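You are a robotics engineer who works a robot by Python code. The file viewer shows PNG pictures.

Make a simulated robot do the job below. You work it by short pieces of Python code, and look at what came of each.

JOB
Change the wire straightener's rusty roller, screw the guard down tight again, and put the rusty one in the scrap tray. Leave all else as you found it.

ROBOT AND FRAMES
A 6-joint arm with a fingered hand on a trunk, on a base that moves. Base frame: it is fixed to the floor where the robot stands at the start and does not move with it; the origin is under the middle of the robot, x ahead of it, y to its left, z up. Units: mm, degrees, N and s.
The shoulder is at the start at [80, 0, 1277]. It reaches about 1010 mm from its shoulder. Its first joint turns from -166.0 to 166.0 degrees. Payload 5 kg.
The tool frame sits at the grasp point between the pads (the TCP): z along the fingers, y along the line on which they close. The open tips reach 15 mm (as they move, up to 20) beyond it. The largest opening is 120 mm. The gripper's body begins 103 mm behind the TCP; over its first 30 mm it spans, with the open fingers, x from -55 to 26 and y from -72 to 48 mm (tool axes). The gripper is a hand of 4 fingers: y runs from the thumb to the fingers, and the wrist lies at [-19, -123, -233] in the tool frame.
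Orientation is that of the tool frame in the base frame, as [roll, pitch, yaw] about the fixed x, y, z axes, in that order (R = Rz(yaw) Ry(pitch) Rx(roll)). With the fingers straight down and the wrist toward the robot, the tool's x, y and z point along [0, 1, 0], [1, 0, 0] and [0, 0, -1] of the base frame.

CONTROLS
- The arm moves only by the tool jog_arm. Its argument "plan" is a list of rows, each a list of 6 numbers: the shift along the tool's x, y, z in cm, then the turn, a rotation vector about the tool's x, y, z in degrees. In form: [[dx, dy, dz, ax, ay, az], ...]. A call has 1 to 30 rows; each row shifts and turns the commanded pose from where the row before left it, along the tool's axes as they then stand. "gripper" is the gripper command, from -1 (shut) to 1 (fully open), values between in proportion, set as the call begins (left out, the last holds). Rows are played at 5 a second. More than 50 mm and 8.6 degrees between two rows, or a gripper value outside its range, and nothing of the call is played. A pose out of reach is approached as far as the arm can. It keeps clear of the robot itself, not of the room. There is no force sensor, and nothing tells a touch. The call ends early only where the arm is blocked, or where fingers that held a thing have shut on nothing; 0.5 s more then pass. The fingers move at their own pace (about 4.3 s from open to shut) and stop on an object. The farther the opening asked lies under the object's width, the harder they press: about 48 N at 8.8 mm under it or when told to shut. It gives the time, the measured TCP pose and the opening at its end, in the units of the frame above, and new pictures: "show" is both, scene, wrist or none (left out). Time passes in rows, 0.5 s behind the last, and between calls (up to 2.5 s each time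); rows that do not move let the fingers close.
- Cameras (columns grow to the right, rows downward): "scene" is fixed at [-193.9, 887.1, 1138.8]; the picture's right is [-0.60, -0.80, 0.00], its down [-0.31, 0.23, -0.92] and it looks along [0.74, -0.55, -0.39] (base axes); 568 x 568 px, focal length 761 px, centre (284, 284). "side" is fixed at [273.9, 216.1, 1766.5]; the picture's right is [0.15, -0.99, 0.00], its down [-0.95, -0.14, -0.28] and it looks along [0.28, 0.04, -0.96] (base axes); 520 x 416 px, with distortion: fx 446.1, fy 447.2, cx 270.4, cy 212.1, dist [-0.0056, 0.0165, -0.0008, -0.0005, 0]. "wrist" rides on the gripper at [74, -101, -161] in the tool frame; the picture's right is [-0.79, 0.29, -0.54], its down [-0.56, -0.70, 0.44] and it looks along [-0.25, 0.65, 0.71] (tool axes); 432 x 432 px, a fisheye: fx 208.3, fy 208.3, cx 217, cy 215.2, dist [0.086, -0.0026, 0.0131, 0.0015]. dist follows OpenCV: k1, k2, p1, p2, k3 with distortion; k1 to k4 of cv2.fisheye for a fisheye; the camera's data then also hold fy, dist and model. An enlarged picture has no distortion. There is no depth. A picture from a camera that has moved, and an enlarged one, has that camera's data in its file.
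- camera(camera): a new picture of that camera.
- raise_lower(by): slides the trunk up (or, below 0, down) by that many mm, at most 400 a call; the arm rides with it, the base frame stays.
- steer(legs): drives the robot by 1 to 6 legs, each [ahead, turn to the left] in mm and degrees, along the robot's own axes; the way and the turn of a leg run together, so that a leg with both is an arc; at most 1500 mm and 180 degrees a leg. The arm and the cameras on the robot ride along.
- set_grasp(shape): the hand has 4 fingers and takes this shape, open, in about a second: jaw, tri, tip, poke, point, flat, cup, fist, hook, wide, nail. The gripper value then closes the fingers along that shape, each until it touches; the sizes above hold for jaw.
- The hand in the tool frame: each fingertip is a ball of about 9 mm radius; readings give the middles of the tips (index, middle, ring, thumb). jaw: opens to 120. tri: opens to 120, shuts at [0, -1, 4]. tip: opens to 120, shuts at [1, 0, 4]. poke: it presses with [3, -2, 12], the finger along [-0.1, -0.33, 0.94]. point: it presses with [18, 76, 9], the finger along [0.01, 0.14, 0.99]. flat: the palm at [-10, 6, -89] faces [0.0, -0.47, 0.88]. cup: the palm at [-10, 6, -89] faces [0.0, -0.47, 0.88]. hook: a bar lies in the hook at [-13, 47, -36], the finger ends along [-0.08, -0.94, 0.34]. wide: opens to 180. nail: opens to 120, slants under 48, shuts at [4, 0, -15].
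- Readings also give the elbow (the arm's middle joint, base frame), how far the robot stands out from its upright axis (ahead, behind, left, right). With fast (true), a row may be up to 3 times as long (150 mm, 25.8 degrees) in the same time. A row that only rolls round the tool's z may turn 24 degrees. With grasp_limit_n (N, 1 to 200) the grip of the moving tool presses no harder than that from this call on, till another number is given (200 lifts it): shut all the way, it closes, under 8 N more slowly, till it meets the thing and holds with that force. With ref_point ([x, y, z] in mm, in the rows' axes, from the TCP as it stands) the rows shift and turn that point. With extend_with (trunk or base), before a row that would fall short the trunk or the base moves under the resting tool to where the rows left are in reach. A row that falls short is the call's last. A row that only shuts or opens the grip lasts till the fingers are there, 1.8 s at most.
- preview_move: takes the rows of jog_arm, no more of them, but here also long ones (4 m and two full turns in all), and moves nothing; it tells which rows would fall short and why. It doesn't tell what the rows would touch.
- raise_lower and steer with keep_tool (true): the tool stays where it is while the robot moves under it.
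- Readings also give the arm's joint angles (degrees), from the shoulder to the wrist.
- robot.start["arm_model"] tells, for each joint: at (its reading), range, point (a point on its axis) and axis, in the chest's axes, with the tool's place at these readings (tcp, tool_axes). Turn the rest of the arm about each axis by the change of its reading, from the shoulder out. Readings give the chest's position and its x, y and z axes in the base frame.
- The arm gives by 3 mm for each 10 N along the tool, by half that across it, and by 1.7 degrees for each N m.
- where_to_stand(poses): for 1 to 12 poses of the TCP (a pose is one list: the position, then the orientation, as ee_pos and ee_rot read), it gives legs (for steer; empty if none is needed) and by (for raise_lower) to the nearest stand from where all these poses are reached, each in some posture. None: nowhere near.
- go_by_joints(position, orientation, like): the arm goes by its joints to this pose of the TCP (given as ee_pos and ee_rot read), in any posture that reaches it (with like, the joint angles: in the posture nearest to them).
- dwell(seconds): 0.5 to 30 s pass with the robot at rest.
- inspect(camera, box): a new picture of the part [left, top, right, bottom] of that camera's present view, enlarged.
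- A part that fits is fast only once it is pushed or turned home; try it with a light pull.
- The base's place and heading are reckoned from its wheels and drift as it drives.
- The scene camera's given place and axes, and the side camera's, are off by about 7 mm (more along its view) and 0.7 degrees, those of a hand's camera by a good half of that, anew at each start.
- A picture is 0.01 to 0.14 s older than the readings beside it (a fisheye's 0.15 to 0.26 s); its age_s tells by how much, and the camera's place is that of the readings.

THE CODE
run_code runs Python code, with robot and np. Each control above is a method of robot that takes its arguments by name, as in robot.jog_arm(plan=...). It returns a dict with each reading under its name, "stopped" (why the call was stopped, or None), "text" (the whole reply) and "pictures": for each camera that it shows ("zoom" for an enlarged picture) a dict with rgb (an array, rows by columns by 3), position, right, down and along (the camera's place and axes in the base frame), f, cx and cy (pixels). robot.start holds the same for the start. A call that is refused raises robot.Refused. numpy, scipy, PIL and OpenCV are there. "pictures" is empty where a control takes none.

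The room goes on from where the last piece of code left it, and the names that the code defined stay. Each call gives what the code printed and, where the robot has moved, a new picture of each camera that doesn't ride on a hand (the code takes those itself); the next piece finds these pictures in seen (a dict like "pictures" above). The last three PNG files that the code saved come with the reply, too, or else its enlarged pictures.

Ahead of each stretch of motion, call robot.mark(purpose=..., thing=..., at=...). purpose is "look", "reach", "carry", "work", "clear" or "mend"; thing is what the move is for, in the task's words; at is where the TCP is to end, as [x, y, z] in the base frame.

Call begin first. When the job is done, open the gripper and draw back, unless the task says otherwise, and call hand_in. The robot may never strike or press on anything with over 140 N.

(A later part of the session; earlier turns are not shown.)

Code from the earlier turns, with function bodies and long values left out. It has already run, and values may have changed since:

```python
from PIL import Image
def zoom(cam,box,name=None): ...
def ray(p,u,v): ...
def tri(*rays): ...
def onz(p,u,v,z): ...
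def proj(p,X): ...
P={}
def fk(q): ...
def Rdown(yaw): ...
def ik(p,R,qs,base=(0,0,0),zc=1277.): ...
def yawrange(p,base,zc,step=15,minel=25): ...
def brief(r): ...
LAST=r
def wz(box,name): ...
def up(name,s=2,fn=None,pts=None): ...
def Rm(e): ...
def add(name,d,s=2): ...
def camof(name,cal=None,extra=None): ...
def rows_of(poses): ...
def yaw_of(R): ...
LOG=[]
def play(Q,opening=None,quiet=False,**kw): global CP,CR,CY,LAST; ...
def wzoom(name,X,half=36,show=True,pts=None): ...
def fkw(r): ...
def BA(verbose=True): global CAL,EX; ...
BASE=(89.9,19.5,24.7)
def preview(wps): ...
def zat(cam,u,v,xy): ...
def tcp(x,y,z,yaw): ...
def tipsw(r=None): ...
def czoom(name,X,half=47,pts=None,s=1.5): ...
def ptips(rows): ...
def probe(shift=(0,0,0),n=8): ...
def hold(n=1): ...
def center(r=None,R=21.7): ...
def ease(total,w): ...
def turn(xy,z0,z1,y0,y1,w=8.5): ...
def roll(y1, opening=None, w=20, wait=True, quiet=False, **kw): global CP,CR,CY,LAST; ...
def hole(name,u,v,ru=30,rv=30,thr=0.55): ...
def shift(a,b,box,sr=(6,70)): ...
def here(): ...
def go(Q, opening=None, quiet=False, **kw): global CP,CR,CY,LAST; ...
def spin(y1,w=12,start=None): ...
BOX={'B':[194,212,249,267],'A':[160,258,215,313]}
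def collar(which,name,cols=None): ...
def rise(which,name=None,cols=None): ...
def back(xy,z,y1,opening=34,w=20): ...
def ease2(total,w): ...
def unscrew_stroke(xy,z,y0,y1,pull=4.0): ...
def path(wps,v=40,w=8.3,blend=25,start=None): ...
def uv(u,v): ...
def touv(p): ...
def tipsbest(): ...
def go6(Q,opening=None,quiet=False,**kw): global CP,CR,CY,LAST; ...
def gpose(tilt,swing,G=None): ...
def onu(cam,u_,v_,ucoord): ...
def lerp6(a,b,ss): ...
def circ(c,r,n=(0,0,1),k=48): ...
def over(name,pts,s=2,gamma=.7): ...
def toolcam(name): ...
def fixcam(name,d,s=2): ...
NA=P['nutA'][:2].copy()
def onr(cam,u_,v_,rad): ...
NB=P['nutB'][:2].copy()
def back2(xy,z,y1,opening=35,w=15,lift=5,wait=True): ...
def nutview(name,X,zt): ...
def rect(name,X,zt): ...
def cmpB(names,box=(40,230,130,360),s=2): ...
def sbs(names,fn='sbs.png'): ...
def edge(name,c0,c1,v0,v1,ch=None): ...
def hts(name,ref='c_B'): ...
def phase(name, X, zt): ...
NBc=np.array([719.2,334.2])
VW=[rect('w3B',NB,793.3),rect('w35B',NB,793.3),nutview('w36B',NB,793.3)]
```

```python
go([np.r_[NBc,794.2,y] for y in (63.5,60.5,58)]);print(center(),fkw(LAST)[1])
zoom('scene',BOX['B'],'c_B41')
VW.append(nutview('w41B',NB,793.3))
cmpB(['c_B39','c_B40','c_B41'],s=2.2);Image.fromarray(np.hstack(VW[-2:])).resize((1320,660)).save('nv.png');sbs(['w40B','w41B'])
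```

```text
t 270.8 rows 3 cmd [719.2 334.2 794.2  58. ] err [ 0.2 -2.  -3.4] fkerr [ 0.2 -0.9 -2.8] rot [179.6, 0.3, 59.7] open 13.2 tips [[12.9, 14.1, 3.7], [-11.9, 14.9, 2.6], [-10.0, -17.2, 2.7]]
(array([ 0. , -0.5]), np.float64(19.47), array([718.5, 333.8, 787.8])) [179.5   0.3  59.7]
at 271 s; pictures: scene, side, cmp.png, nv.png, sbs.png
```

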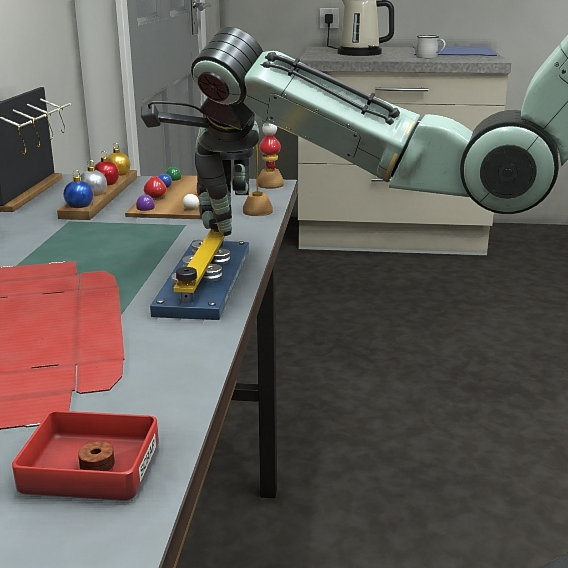

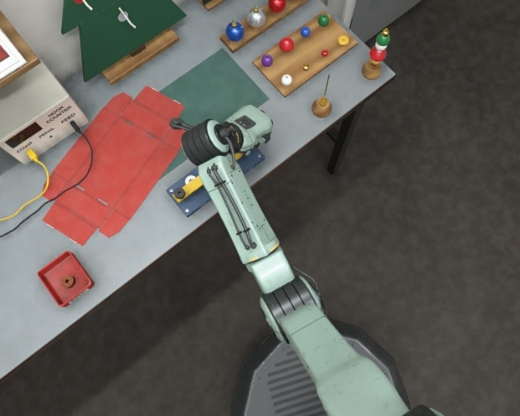

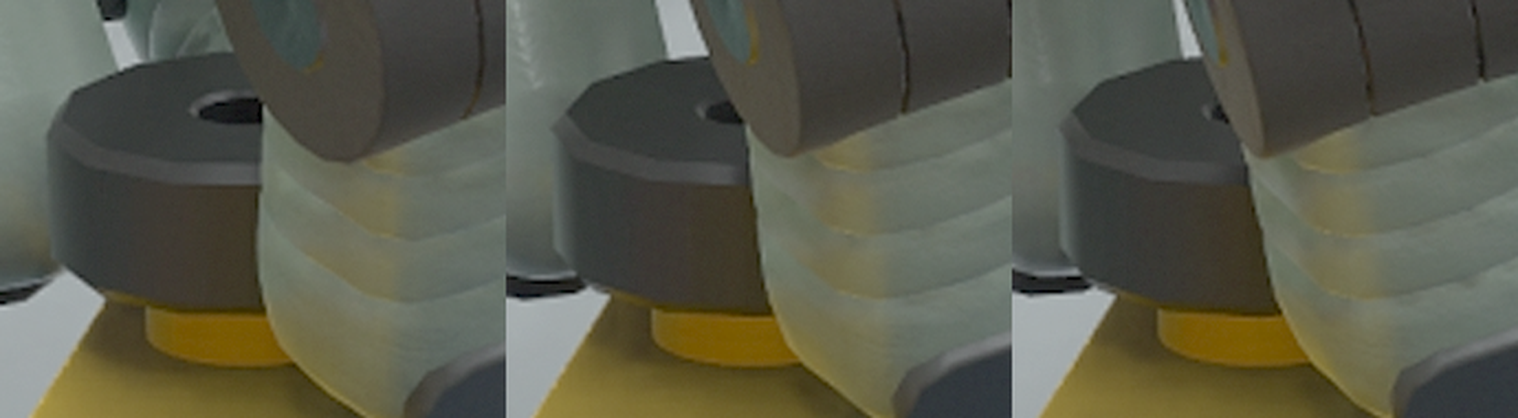

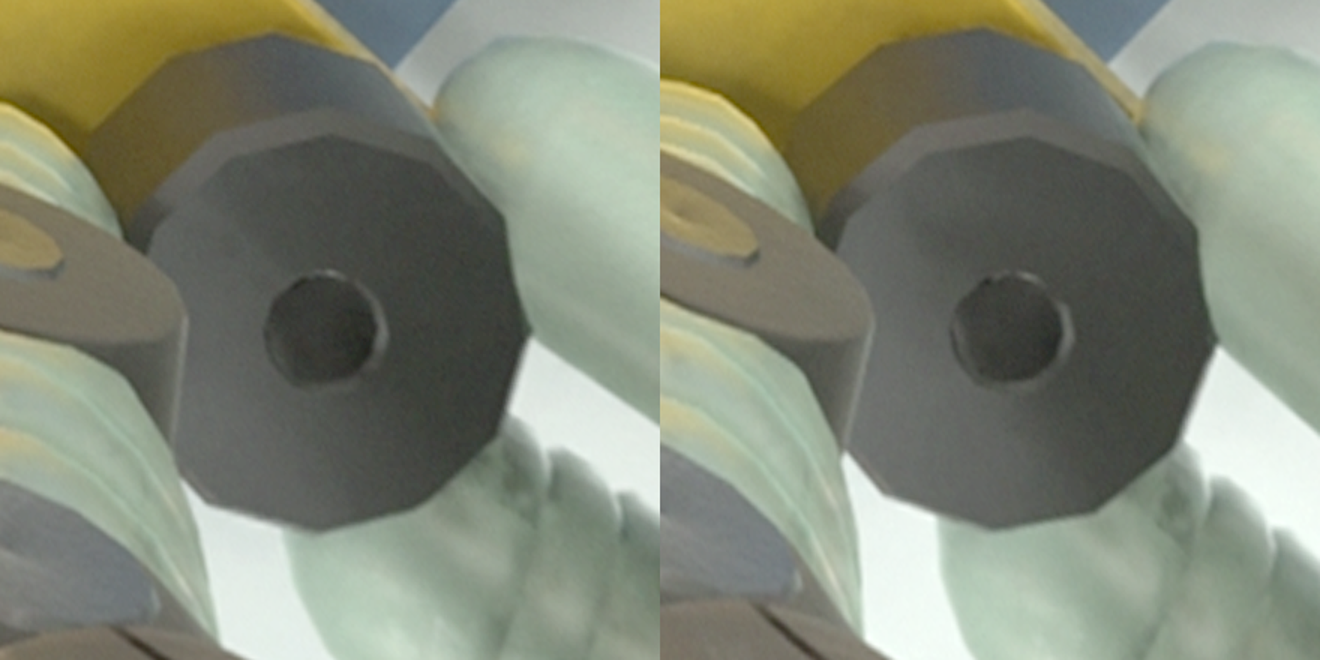

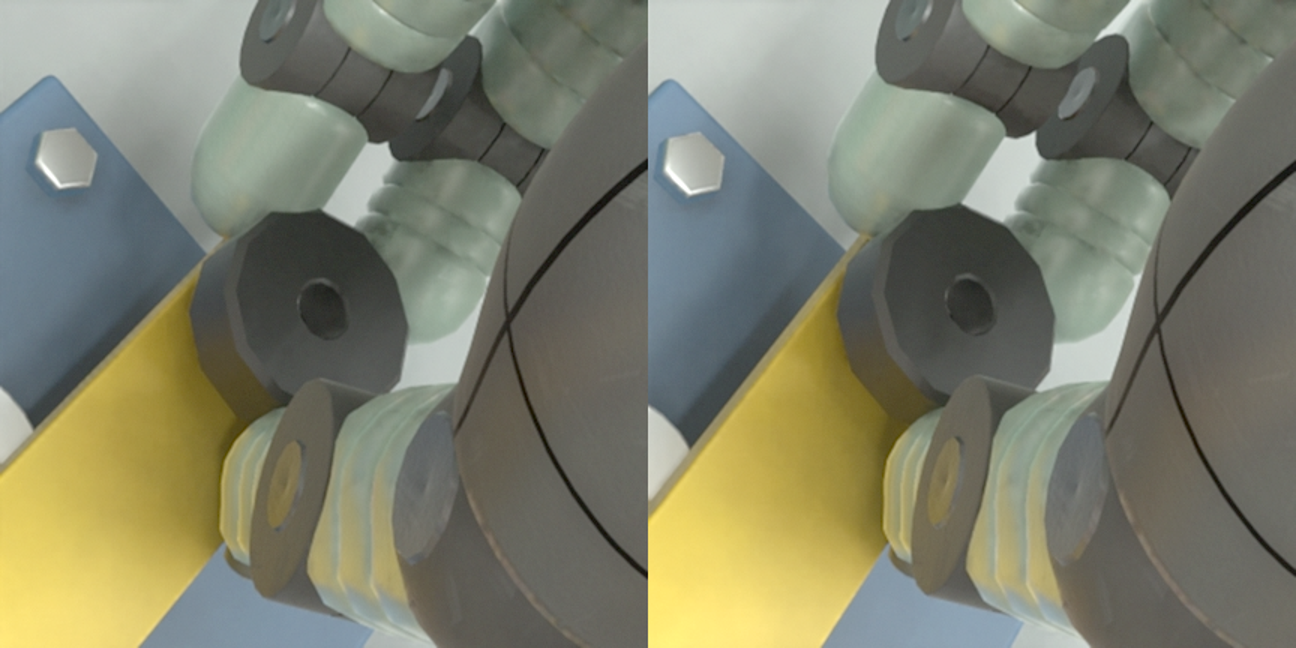

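```python
for cp,cy,r in LOG:
    if np.linalg.norm(cp[:2]-NA)<4: print(r['time_s'],cy,round(cp[2],1),'fk',fkw(r)[0]-cp,r['joint angles'],r.get("joints allow a turn about the tool's z of"))
qa=[r['joint angles'] for cp,cy,r in LOG if np.linalg.norm(cp[:2]-NA)<4 and cy==238][0]
qb=[r['joint angles'] for cp,cy,r in LOG if np.linalg.norm(cp[:2]-NA)<4 and cy==52][0]
for y in (238,244,250): print(y,ik([*NA,800],Rdown(y),qa,BASE))
for y in (52,46,40): print(y,ik([*NA,800],Rdown(y),qb,BASE))
print(preview([[*NBc,825,70],[*NA,822,240],[*NA,796,246],[*NA,801,246],[*NA,801,46]]))
```

```text
88.5 52.0 812.0 fk [ 0.1 -0.6 -1.4] [-33.1, 30.1, 0.0, 83.2, -40.4, -111.9, 79.6] [0.0, -180.0]
89.5 52.0 794.2 fk [ 0.9 -0.6 -0.2] [-33.1, 29.3, 0.0, 81.6, -39.9, -110.0, 81.3] [10.0, -190.0]
95.0 238.0 794.2 fk [-0.9 -0.4 -0.4] [-10.1, 41.5, 0.0, 59.7, 37.2, -112.8, -102.0] [190.0, -10.0]
99.1 52.0 794.7 fk [ 0.7  0.1 -0.5] [-33.1, 29.2, 0.0, 81.9, -39.7, -110.0, 81.8] [10.0, -190.0]
103.6 238.0 794.7 fk [ 0.1  1.1 -0.2] [-10.1, 41.5, 0.0, 59.9, 37.2, -112.6, -102.0] [190.0, -10.0]
108.0 52.0 795.2 fk [ 0.4 -0.6 -1.2] [-33.1, 29.3, 0.0, 81.7, -39.8, -110.2, 81.3] [10.0, -190.0]
112.7 238.0 795.2 fk [-0.3  0.4 -0.5] [-10.1, 41.6, 0.0, 59.7, 37.2, -112.8, -102.0] [190.0, -10.0]
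114.2 238.0 795.2 fk [ 0.3 -0.1 -0.8] [-10.1, 41.6, 0.0, 59.7, 37.1, -112.8, -101.9] [190.0, -10.0]
238 (array([ -10.4,   41.6,    0. ,   60.6,   37.2, -113.5, -101.1]), np.float64(4.028152492883467e-13))
244 (array([ -11. ,   43.8,    0. ,   56.5,   35.9, -115. , -106.9]), np.float64(0.747510528555092))
250 (array([ -11.7,   46.9,    0. ,   49.8,   34. , -115. , -113.4]), np.float64(6.816511828054365))
52 (array([ -33.1,   29.4,    0. ,   82.6,  -39.8, -110.8,   80.7]), np.float64(1.10477468936287e-12))
46 (array([ -33.1,   31.3,    0. ,   79.4,  -39.9, -113.4,   86.3]), np.float64(1.8798534055954307e-13))
40 (array([ -33. ,   32.9,    0. ,   76.2,  -39.7, -115. ,   91.9]), np.float64(3.441932711382365))
would fall short: row 5, 7 (row 5: joint 5 at its end (1 is at the shoulder); short by 5.0 mm and 4.0 degrees; another posture of the arm reaches the last pose; with extend_with the robot looks for a place from which the rows are in reach)
fingertips at the last pose, as now bent (base frame): [[591.0, 468.0, 796.0], [575.0, 450.0, 797.0], [546.0, 448.0, 877.0], [553.0, 473.0, 798.0]]
at 271 s; pictures: scene, side
```

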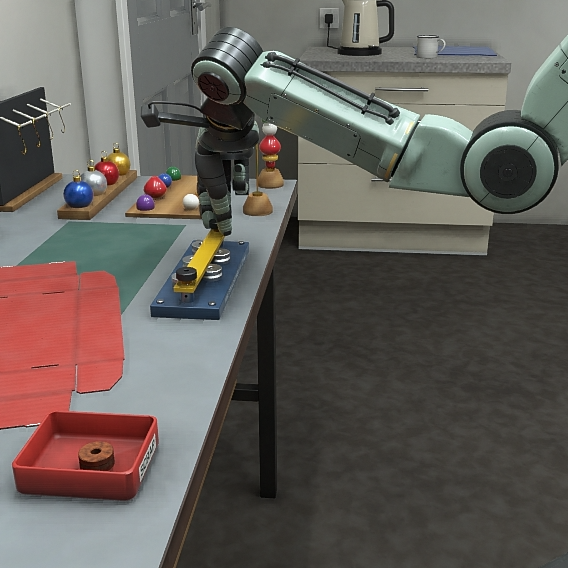

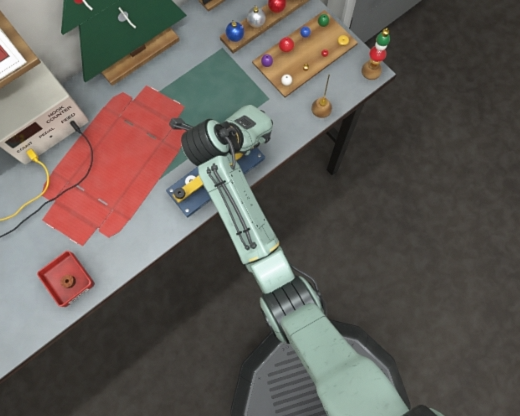

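```python
robot.mark(purpose="clear",thing="guard's right thumb nut",at=[*map(float,NBc),825.])
go([here()],opening=36,quiet=True)
NAc=np.array([571.5,468.9]);hA=1.52
robot.mark(purpose="reach",thing="guard's left thumb nut",at=[*map(float,NAc),796.])
go(path([[*NBc,830,66],[*NAc,828,208],[*NAc,794.8+hA,215]],v=30,blend=18))
zoom('scene',BOX['B'],'c_B42');print('B42',hts('c_B42'))
cmpB(['c_B','c_B41','c_B42'],s=2.2)
wzoom('w42A',P['nutA'],48,pts=[P['nutA']+[0,0,1.5]])
```

```text
t 277.7 rows 24 cmd [571.5 468.9 796.3 215. ] err [ 1.1 -0.3 -0.4] fkerr [ 2.  -2.3  0.2] rot [-180.0, -0.1, -144.6] open 36.2 tips [[10.9, 27.3, 5.5], [-10.8, 27.0, 4.2], [0.2, -27.8, 2.8]]
B42 [np.float64(-0.013), np.float64(-0.002), np.float64(-0.039)]
at 278 s; pictures: scene, side, cmp.png, w42A.png
```

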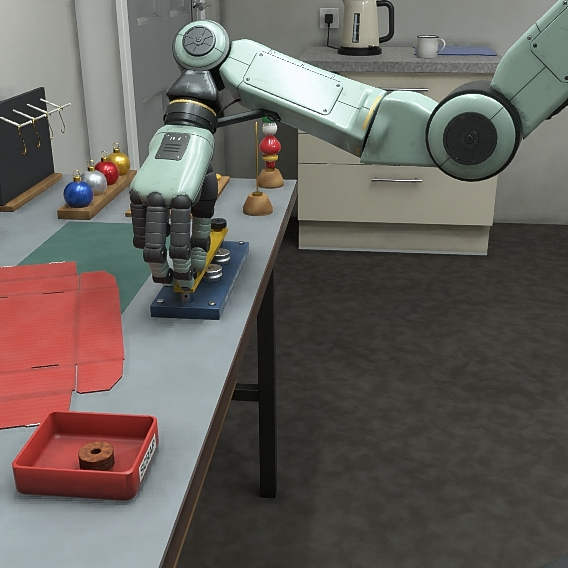

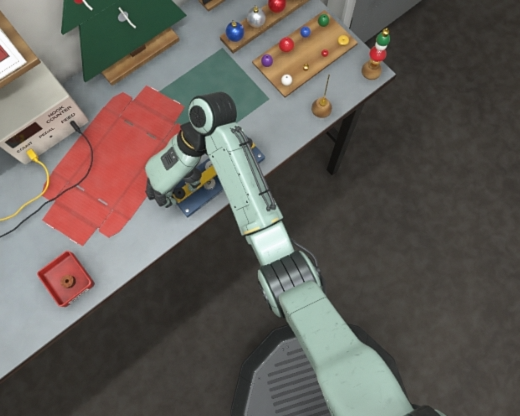

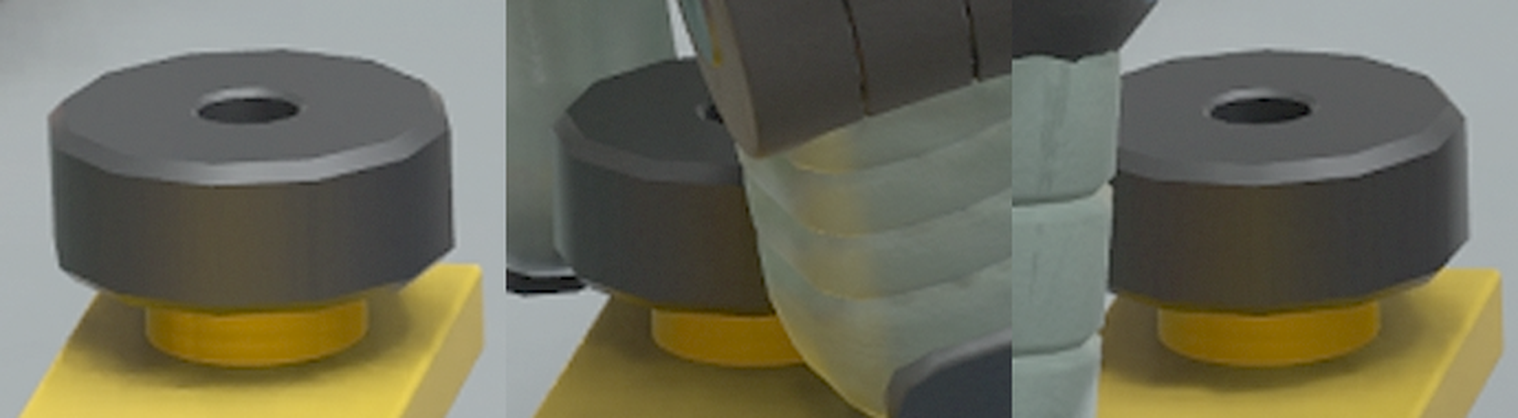

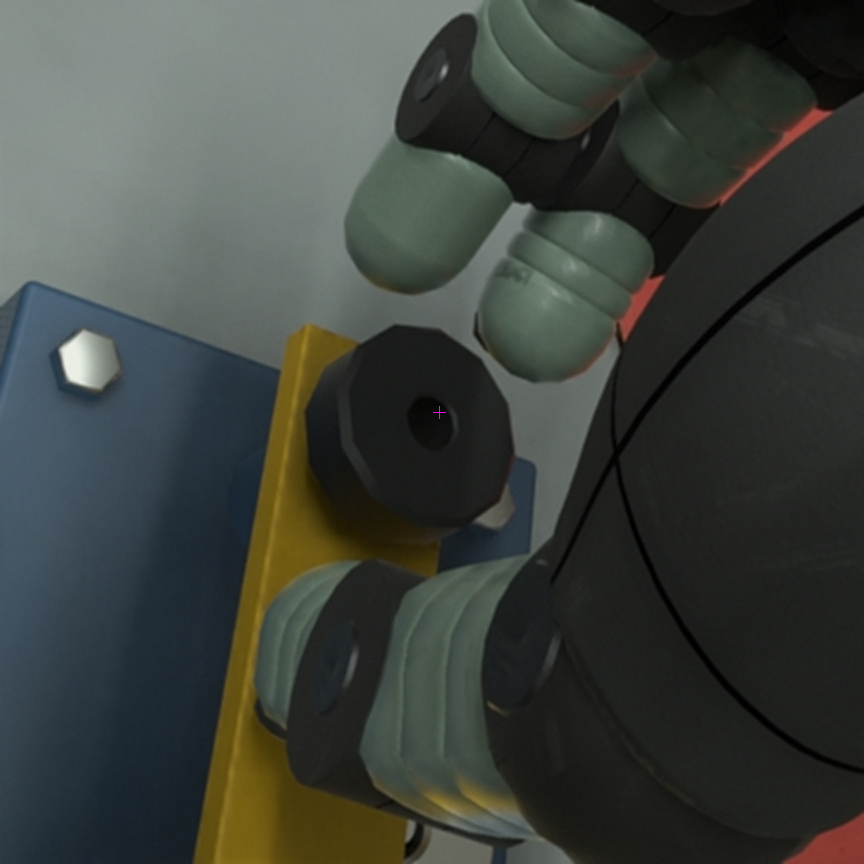

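```python
REF=np.array([-0.9,1.2,0])
robot.mark(purpose="work",thing="guard's left thumb nut (screw down)",at=[*map(float,NAc),795.])
for i in range(3):
    if i: back2(NAc,794.9+hA,215)
    go([here()]+spin(55,11),opening=6,grasp_limit_n=20);hA-=160/360
    print(center())
    if abs(LAST['fingertips'][3][0])>4.5 or LAST['opening']<11: print('grip off');break
zoom('scene',BOX['A'],'c_A43');up('c_A43',1.5);print(hA)
```

```text
t 282.2 rows 17 cmd [571.5 468.9 796.3  55. ] err [-0.   1.4 -0.9] fkerr [ 0.2 -1.  -0.9] rot [179.8, -0.3, 55.4] open 20.9 tips [[12.0, 16.8, 4.7], [-11.6, 16.8, 3.7], [-1.6, -18.8, 2.2]]
(array([0.2, 0.9]), np.float64(19.79), array([571.9, 471.4, 791.9]))
back err [ 1.  -1.2 -0.3]
t 290.8 rows 17 cmd [571.5 468.9 796.   55. ] err [ 1.1 -0.7 -0.8] fkerr [ 0.5 -1.2 -0. ] rot [179.8, -0.2, 54.8] open 16.8 tips [[11.5, 15.9, 5.1], [-12.1, 16.0, 4.3], [0.7, -18.9, 2.5]]
(array([-0.4,  0.5]), np.float64(19.44), array([572.3, 469. , 791.2]))
back err [ 1.7 -1.1  0.2]
t 299.6 rows 17 cmd [571.5 468.9 795.5  55. ] err [-0.5 -1.  -1.5] fkerr [-0.1 -0.7 -0.6] rot [179.7, -0.2, 55.1] open 16.2 tips [[11.6, 15.8, 4.8], [-11.5, 16.6, 4.9], [-0.4, -19.0, 2.7]]
(array([-0.5,  0.5]), np.float64(19.5), array([570.7, 468.6, 789.9]))
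0.18666666666666676
at 300 s; pictures: scene, side, c_A43.png
```

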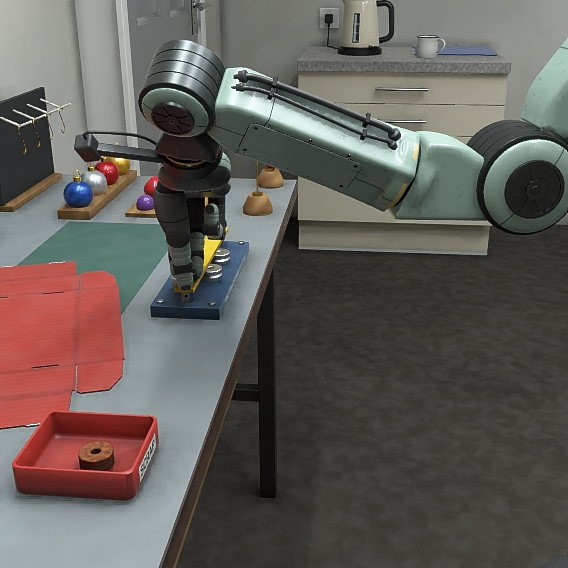

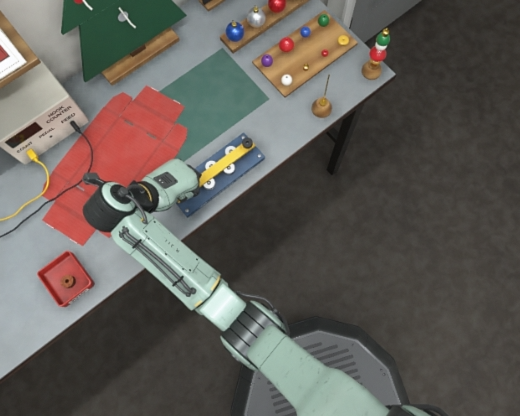

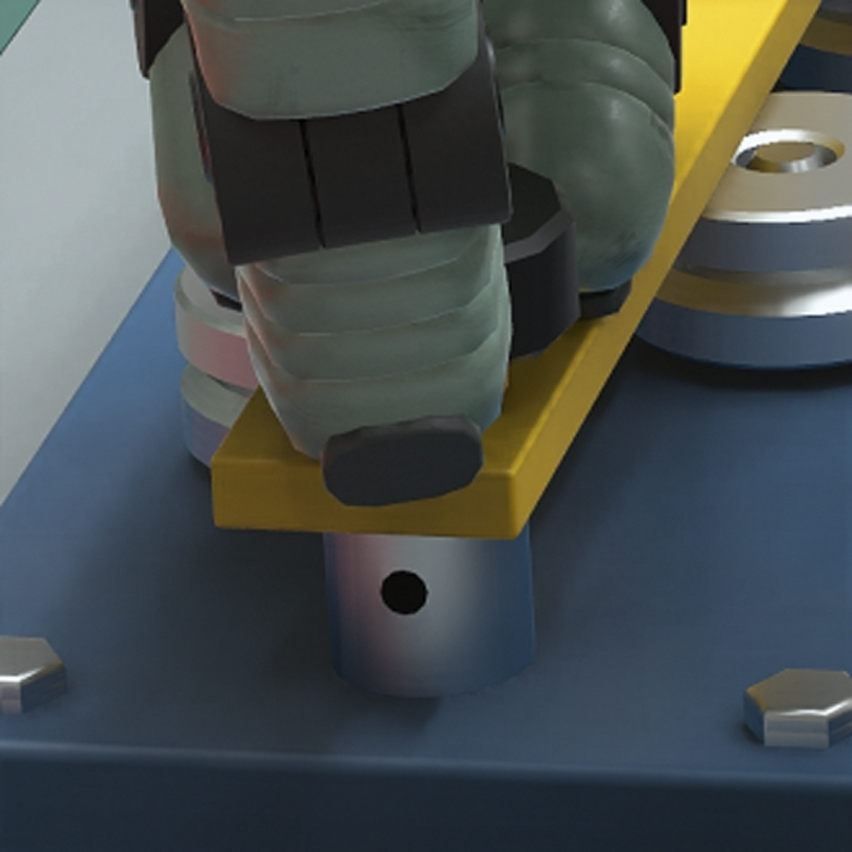

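```python
robot.mark(purpose="work",thing="guard's left thumb nut (tighten)",at=[*map(float,NAc),795.])
back2(NAc,794.9,178)
zoom('scene',BOX['A'],'c_A44');print(hts('c_A44','c_A'),rise('A','c_A44',(286,320)))
BA_=(85,300,145,405)
cmpB(['c_A','c_A44'],BA_,s=2.6)
VW=[rect('w10A',NA,793.3),nutview('w44A',NA,793.3)];Image.fromarray(np.hstack(VW)).resize((1320,660)).save('nv.png')
```

```text
back err [ 0.4 -0.2  0.1]
[np.float64(0.152), np.float64(0.179), np.float64(0.188)] 0.15
at 304 s; pictures: scene, side, cmp.png, nv.png
```

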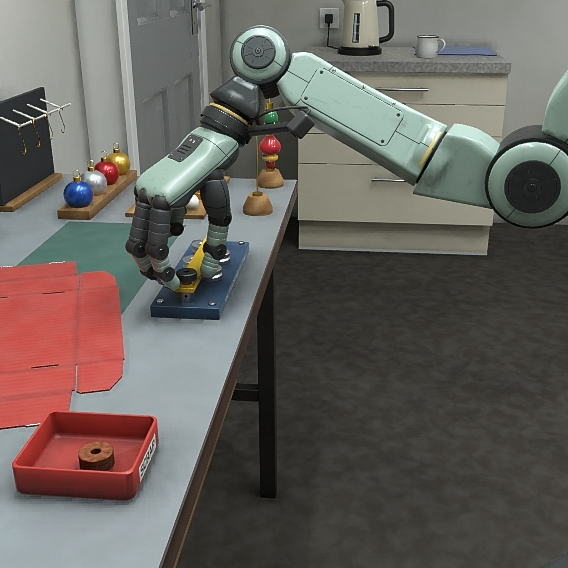

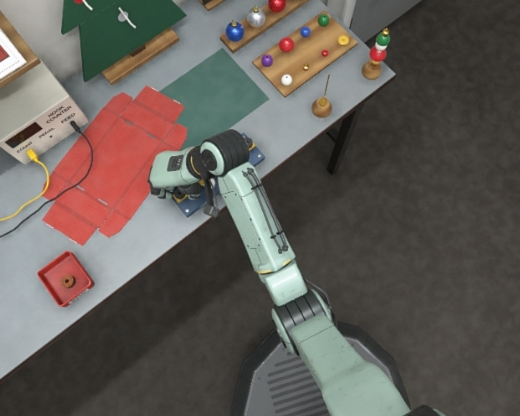

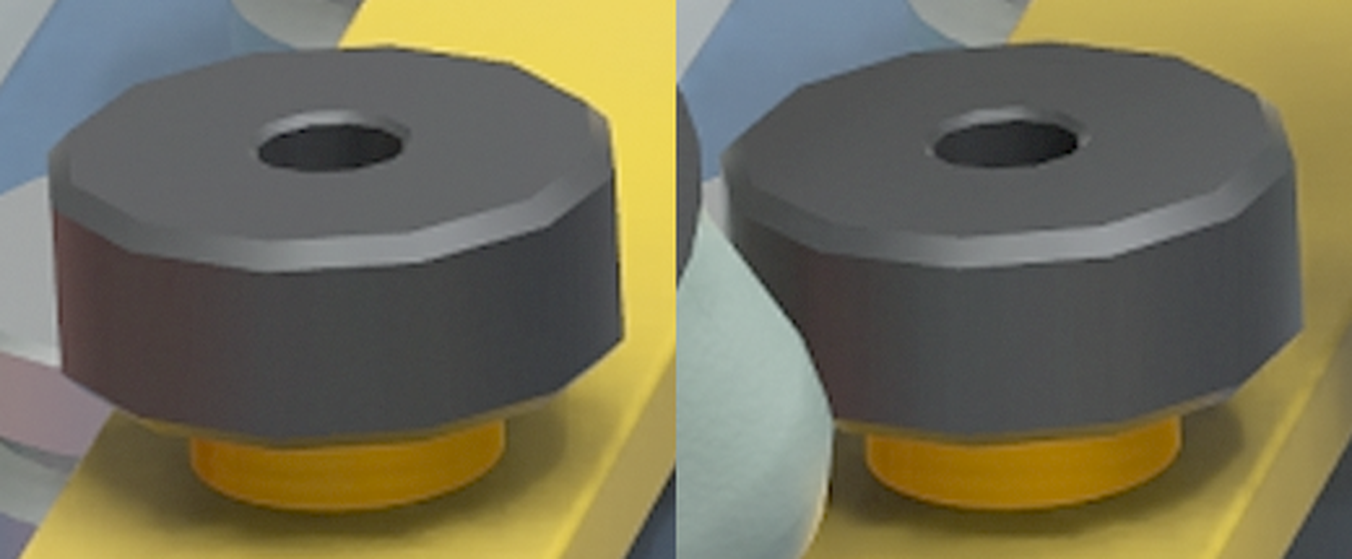

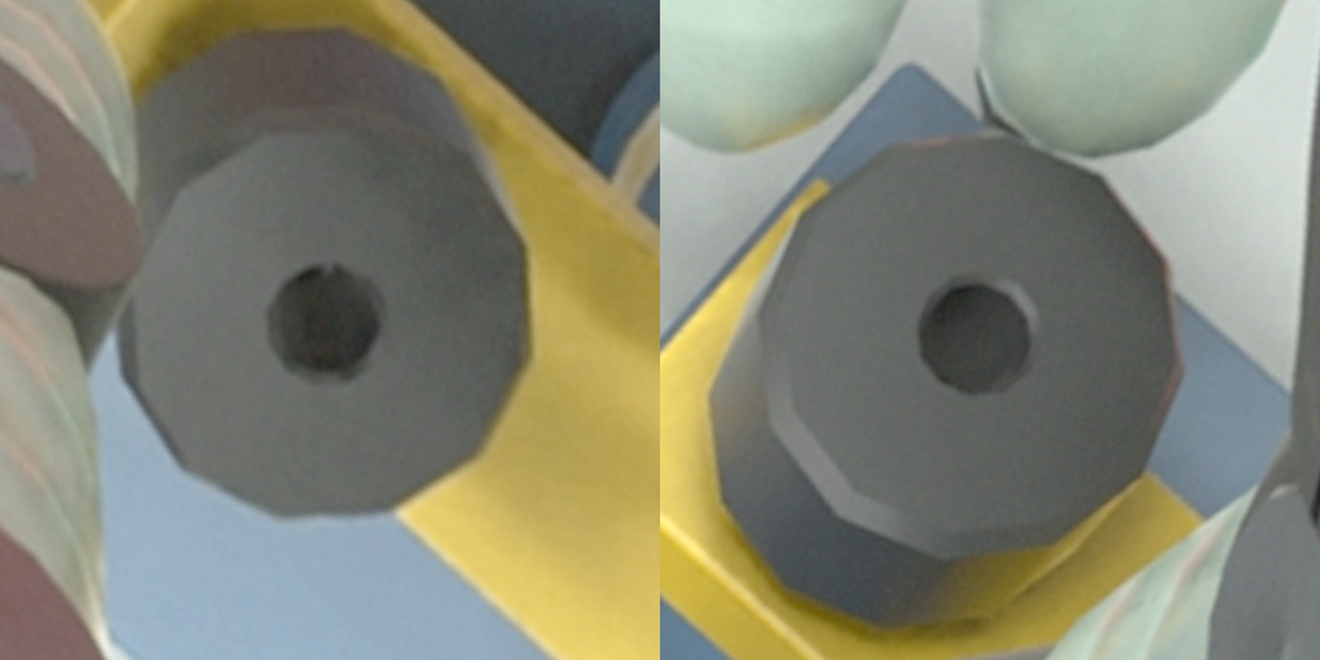

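```python
go([here()]+[np.r_[NAc,794.9,y] for y in (174,167,159,151,143,135,127,120,114,109,105,102,100)],opening=6,grasp_limit_n=22);print(center(),fkw(LAST)[1])
zoom('scene',BOX['A'],'c_A45');print(hts('c_A45','c_A'))
cmpB(['c_A','c_A45'],BA_,s=2.6)
VW.append(nutview('w45A',NA,793.3));Image.fromarray(np.hstack([VW[0],VW[-1]])).resize((1320,660)).save('nv.png');sbs(['w45A'])
```

```text
t 307.3 rows 14 cmd [571.5 468.9 794.9 100. ] err [-0.4  8.7 -0.1] fkerr [-1.2  8.7 -2.7] rot [179.5, -0.7, 101.0] open 12.7 tips [[9.2, 7.9, 1.7], [-11.4, 20.3, 5.9], [10.4, -6.5, 1.5]]
(array([-10.2,  -1. ]), np.float64(21.3), array([570.8, 468.2, 791.6])) [179.5  -0.7 101.2]
[np.float64(-0.436), np.float64(0.616), np.float64(0.027)]
at 307 s; pictures: scene, side, cmp.png, nv.png, sbs.png
```

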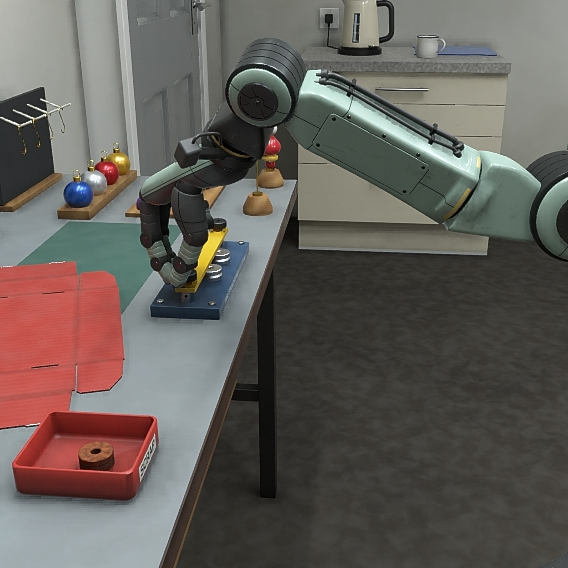

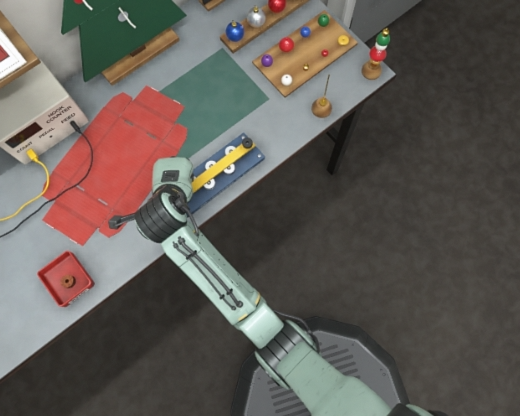

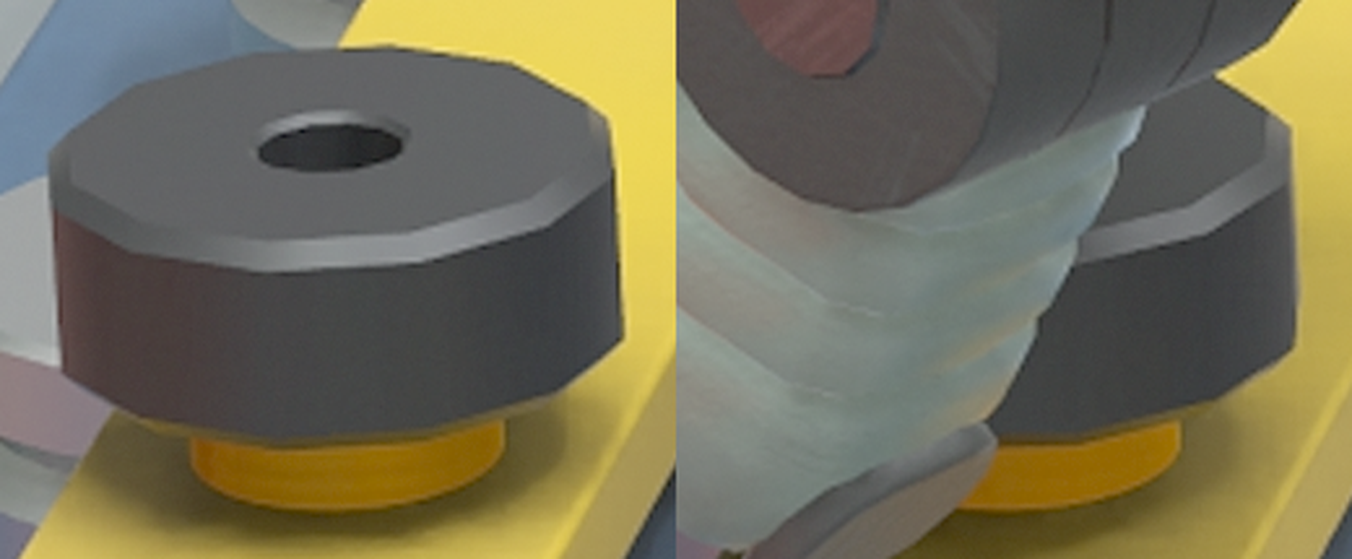

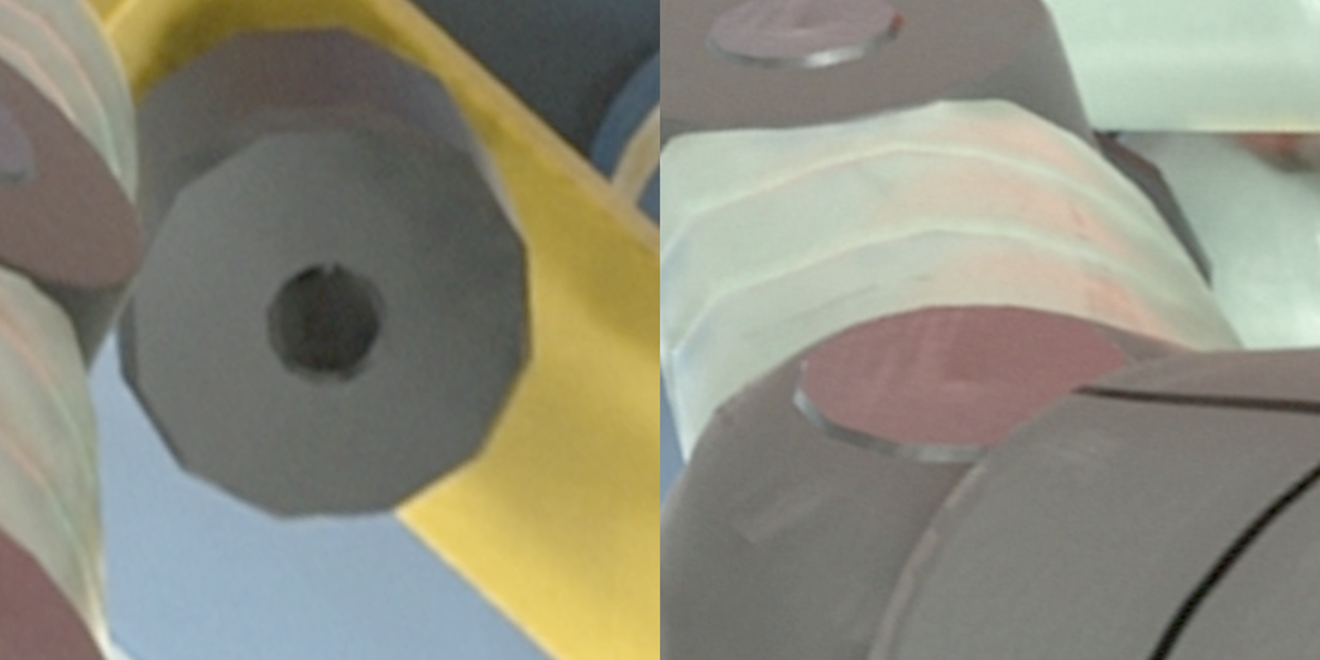

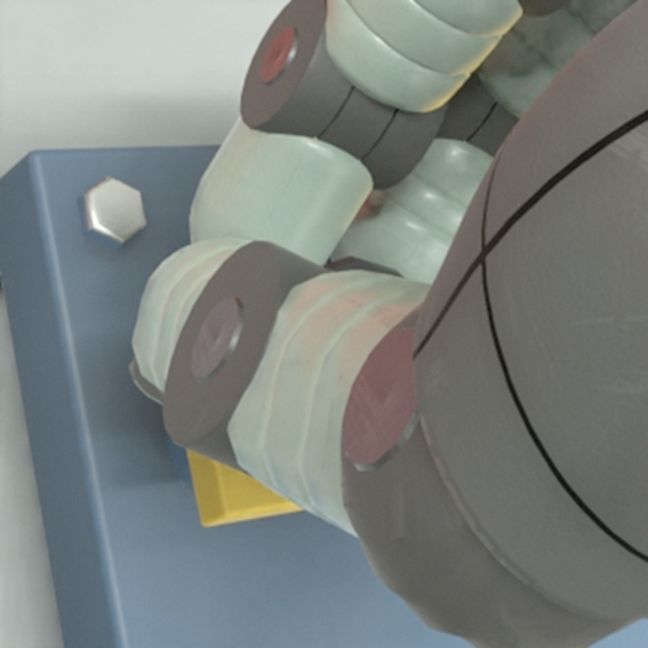

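```python
robot.mark(purpose="mend",thing="guard's left thumb nut (grip anew)",at=[*map(float,NAc),794.])
go([here(),np.r_[NAc,794.5,100],np.r_[NAc,794.3,100]],opening=33)
zoom('scene',BOX['A'],'c_A46');print(hts('c_A46','c_A'))
cmpB(['c_A','c_A45','c_A46'],BA_,s=2)
VW.append(nutview('w46A',NA,793.3));Image.fromarray(np.hstack([VW[0],VW[-1]])).resize((1320,660)).save('nv.png');sbs(['w46A','w36B'])
```

```text
t 309.0 rows 3 cmd [571.5 468.9 794.3 100. ] err [ 0.6  0.1 -0.6] fkerr [-0.5  0.9 -0.6] rot [180.0, 0.3, 100.2] open 32.8 tips [[10.8, 24.5, 5.3], [-11.4, 26.3, 3.9], [-0.2, -26.7, 4.1]]
[np.float64(0.022), np.float64(0.08), np.float64(0.041)]
at 309 s; pictures: scene, side, cmp.png, nv.png, sbs.png
```

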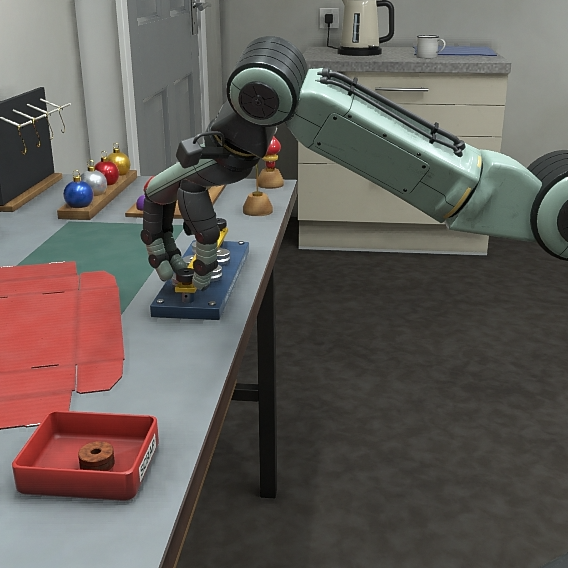

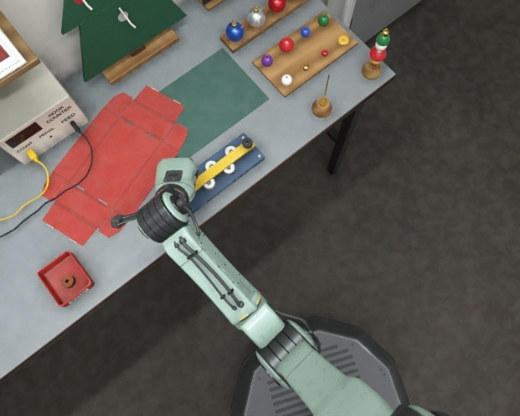

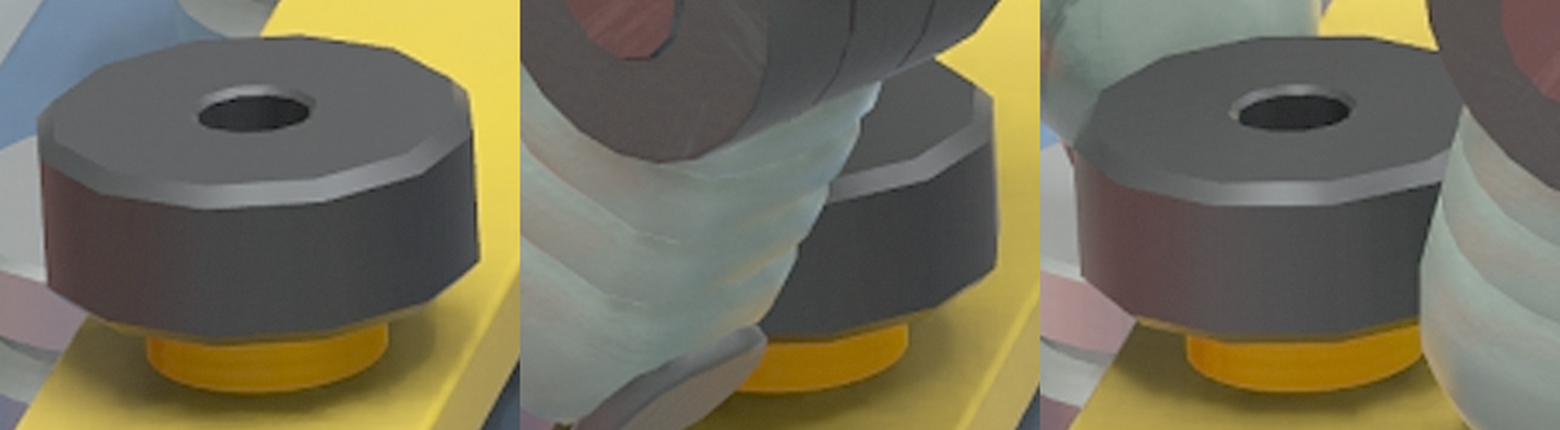

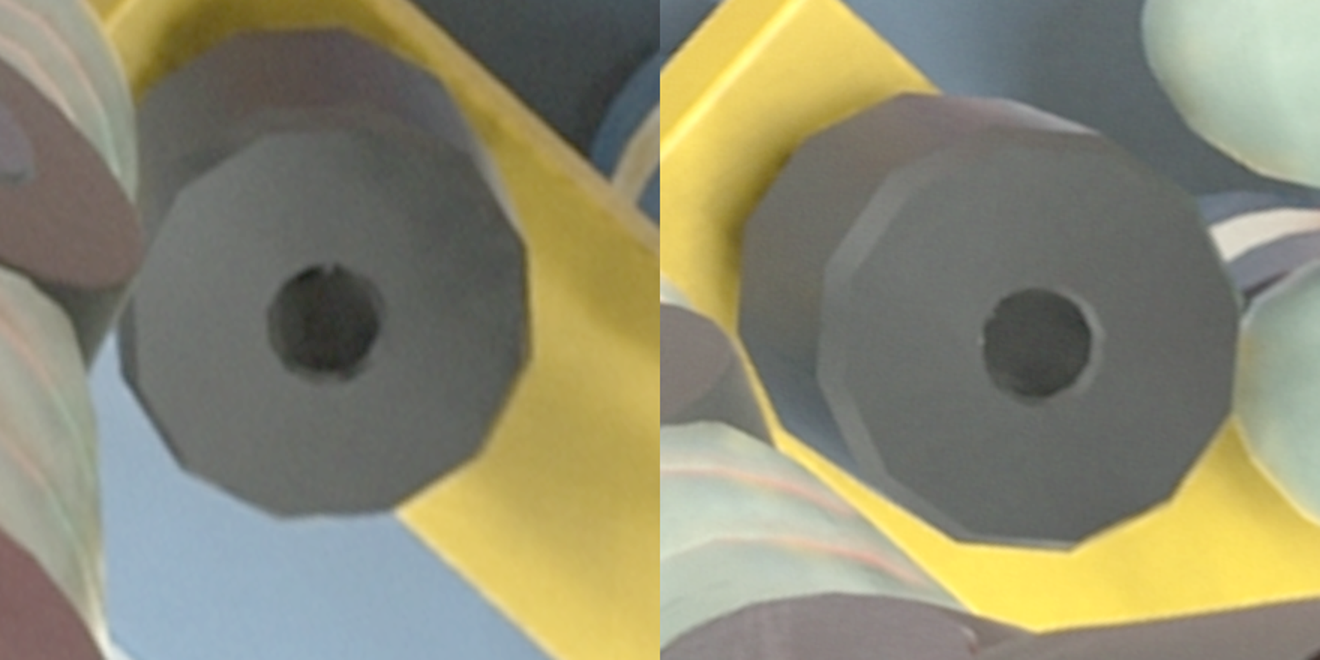

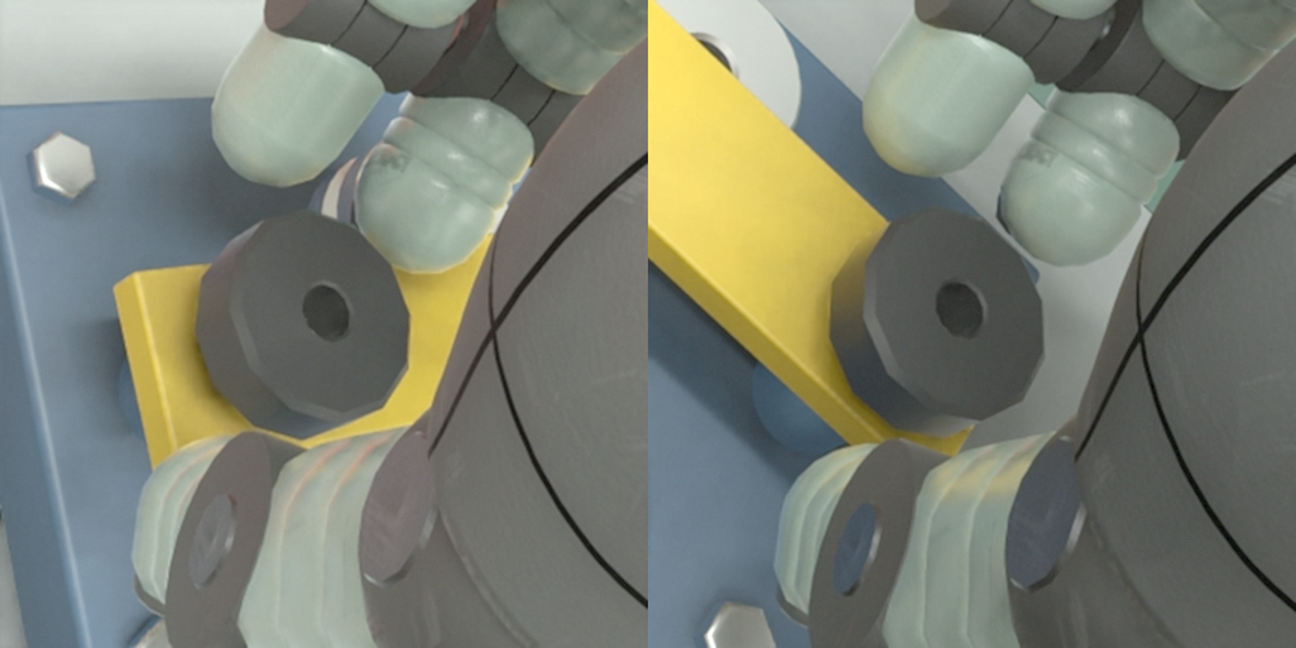

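```python
robot.mark(purpose="work",thing="guard's left thumb nut (tighten)",at=[*map(float,NAc),794.])
REF=np.array([-0.4,1.2,0])
go([here()]+[np.r_[NAc,794.3,y] for y in (97,92,86,80,75,72,70)],opening=6,grasp_limit_n=16);print(center(),fkw(LAST)[1])
zoom('scene',BOX['A'],'c_A47')
cmpB(['c_A','c_A46','c_A47'],BA_,s=2)
VW.append(nutview('w47A',NA,793.3));Image.fromarray(np.hstack([VW[0],VW[-2],VW[-1]])).resize((1500,500)).save('nv.png');sbs(['w47A'])
```

```text
t 311.6 rows 8 cmd [571.5 468.9 794.3  70. ] err [ 0.8 -0.2 -0.3] fkerr [-0.8  0.3 -0.7] rot [179.9, -0.2, 70.1] open 13.0 tips [[12.6, 15.4, 5.0], [-10.9, 15.6, 4.8], [-0.8, -19.6, 4.2]]
(array([ 0.7, -0.1]), np.float64(19.54), array([571.4, 470.2, 789.3])) [179.9  -0.2  70.1]
at 312 s; pictures: scene, side, cmp.png, nv.png, sbs.png
```

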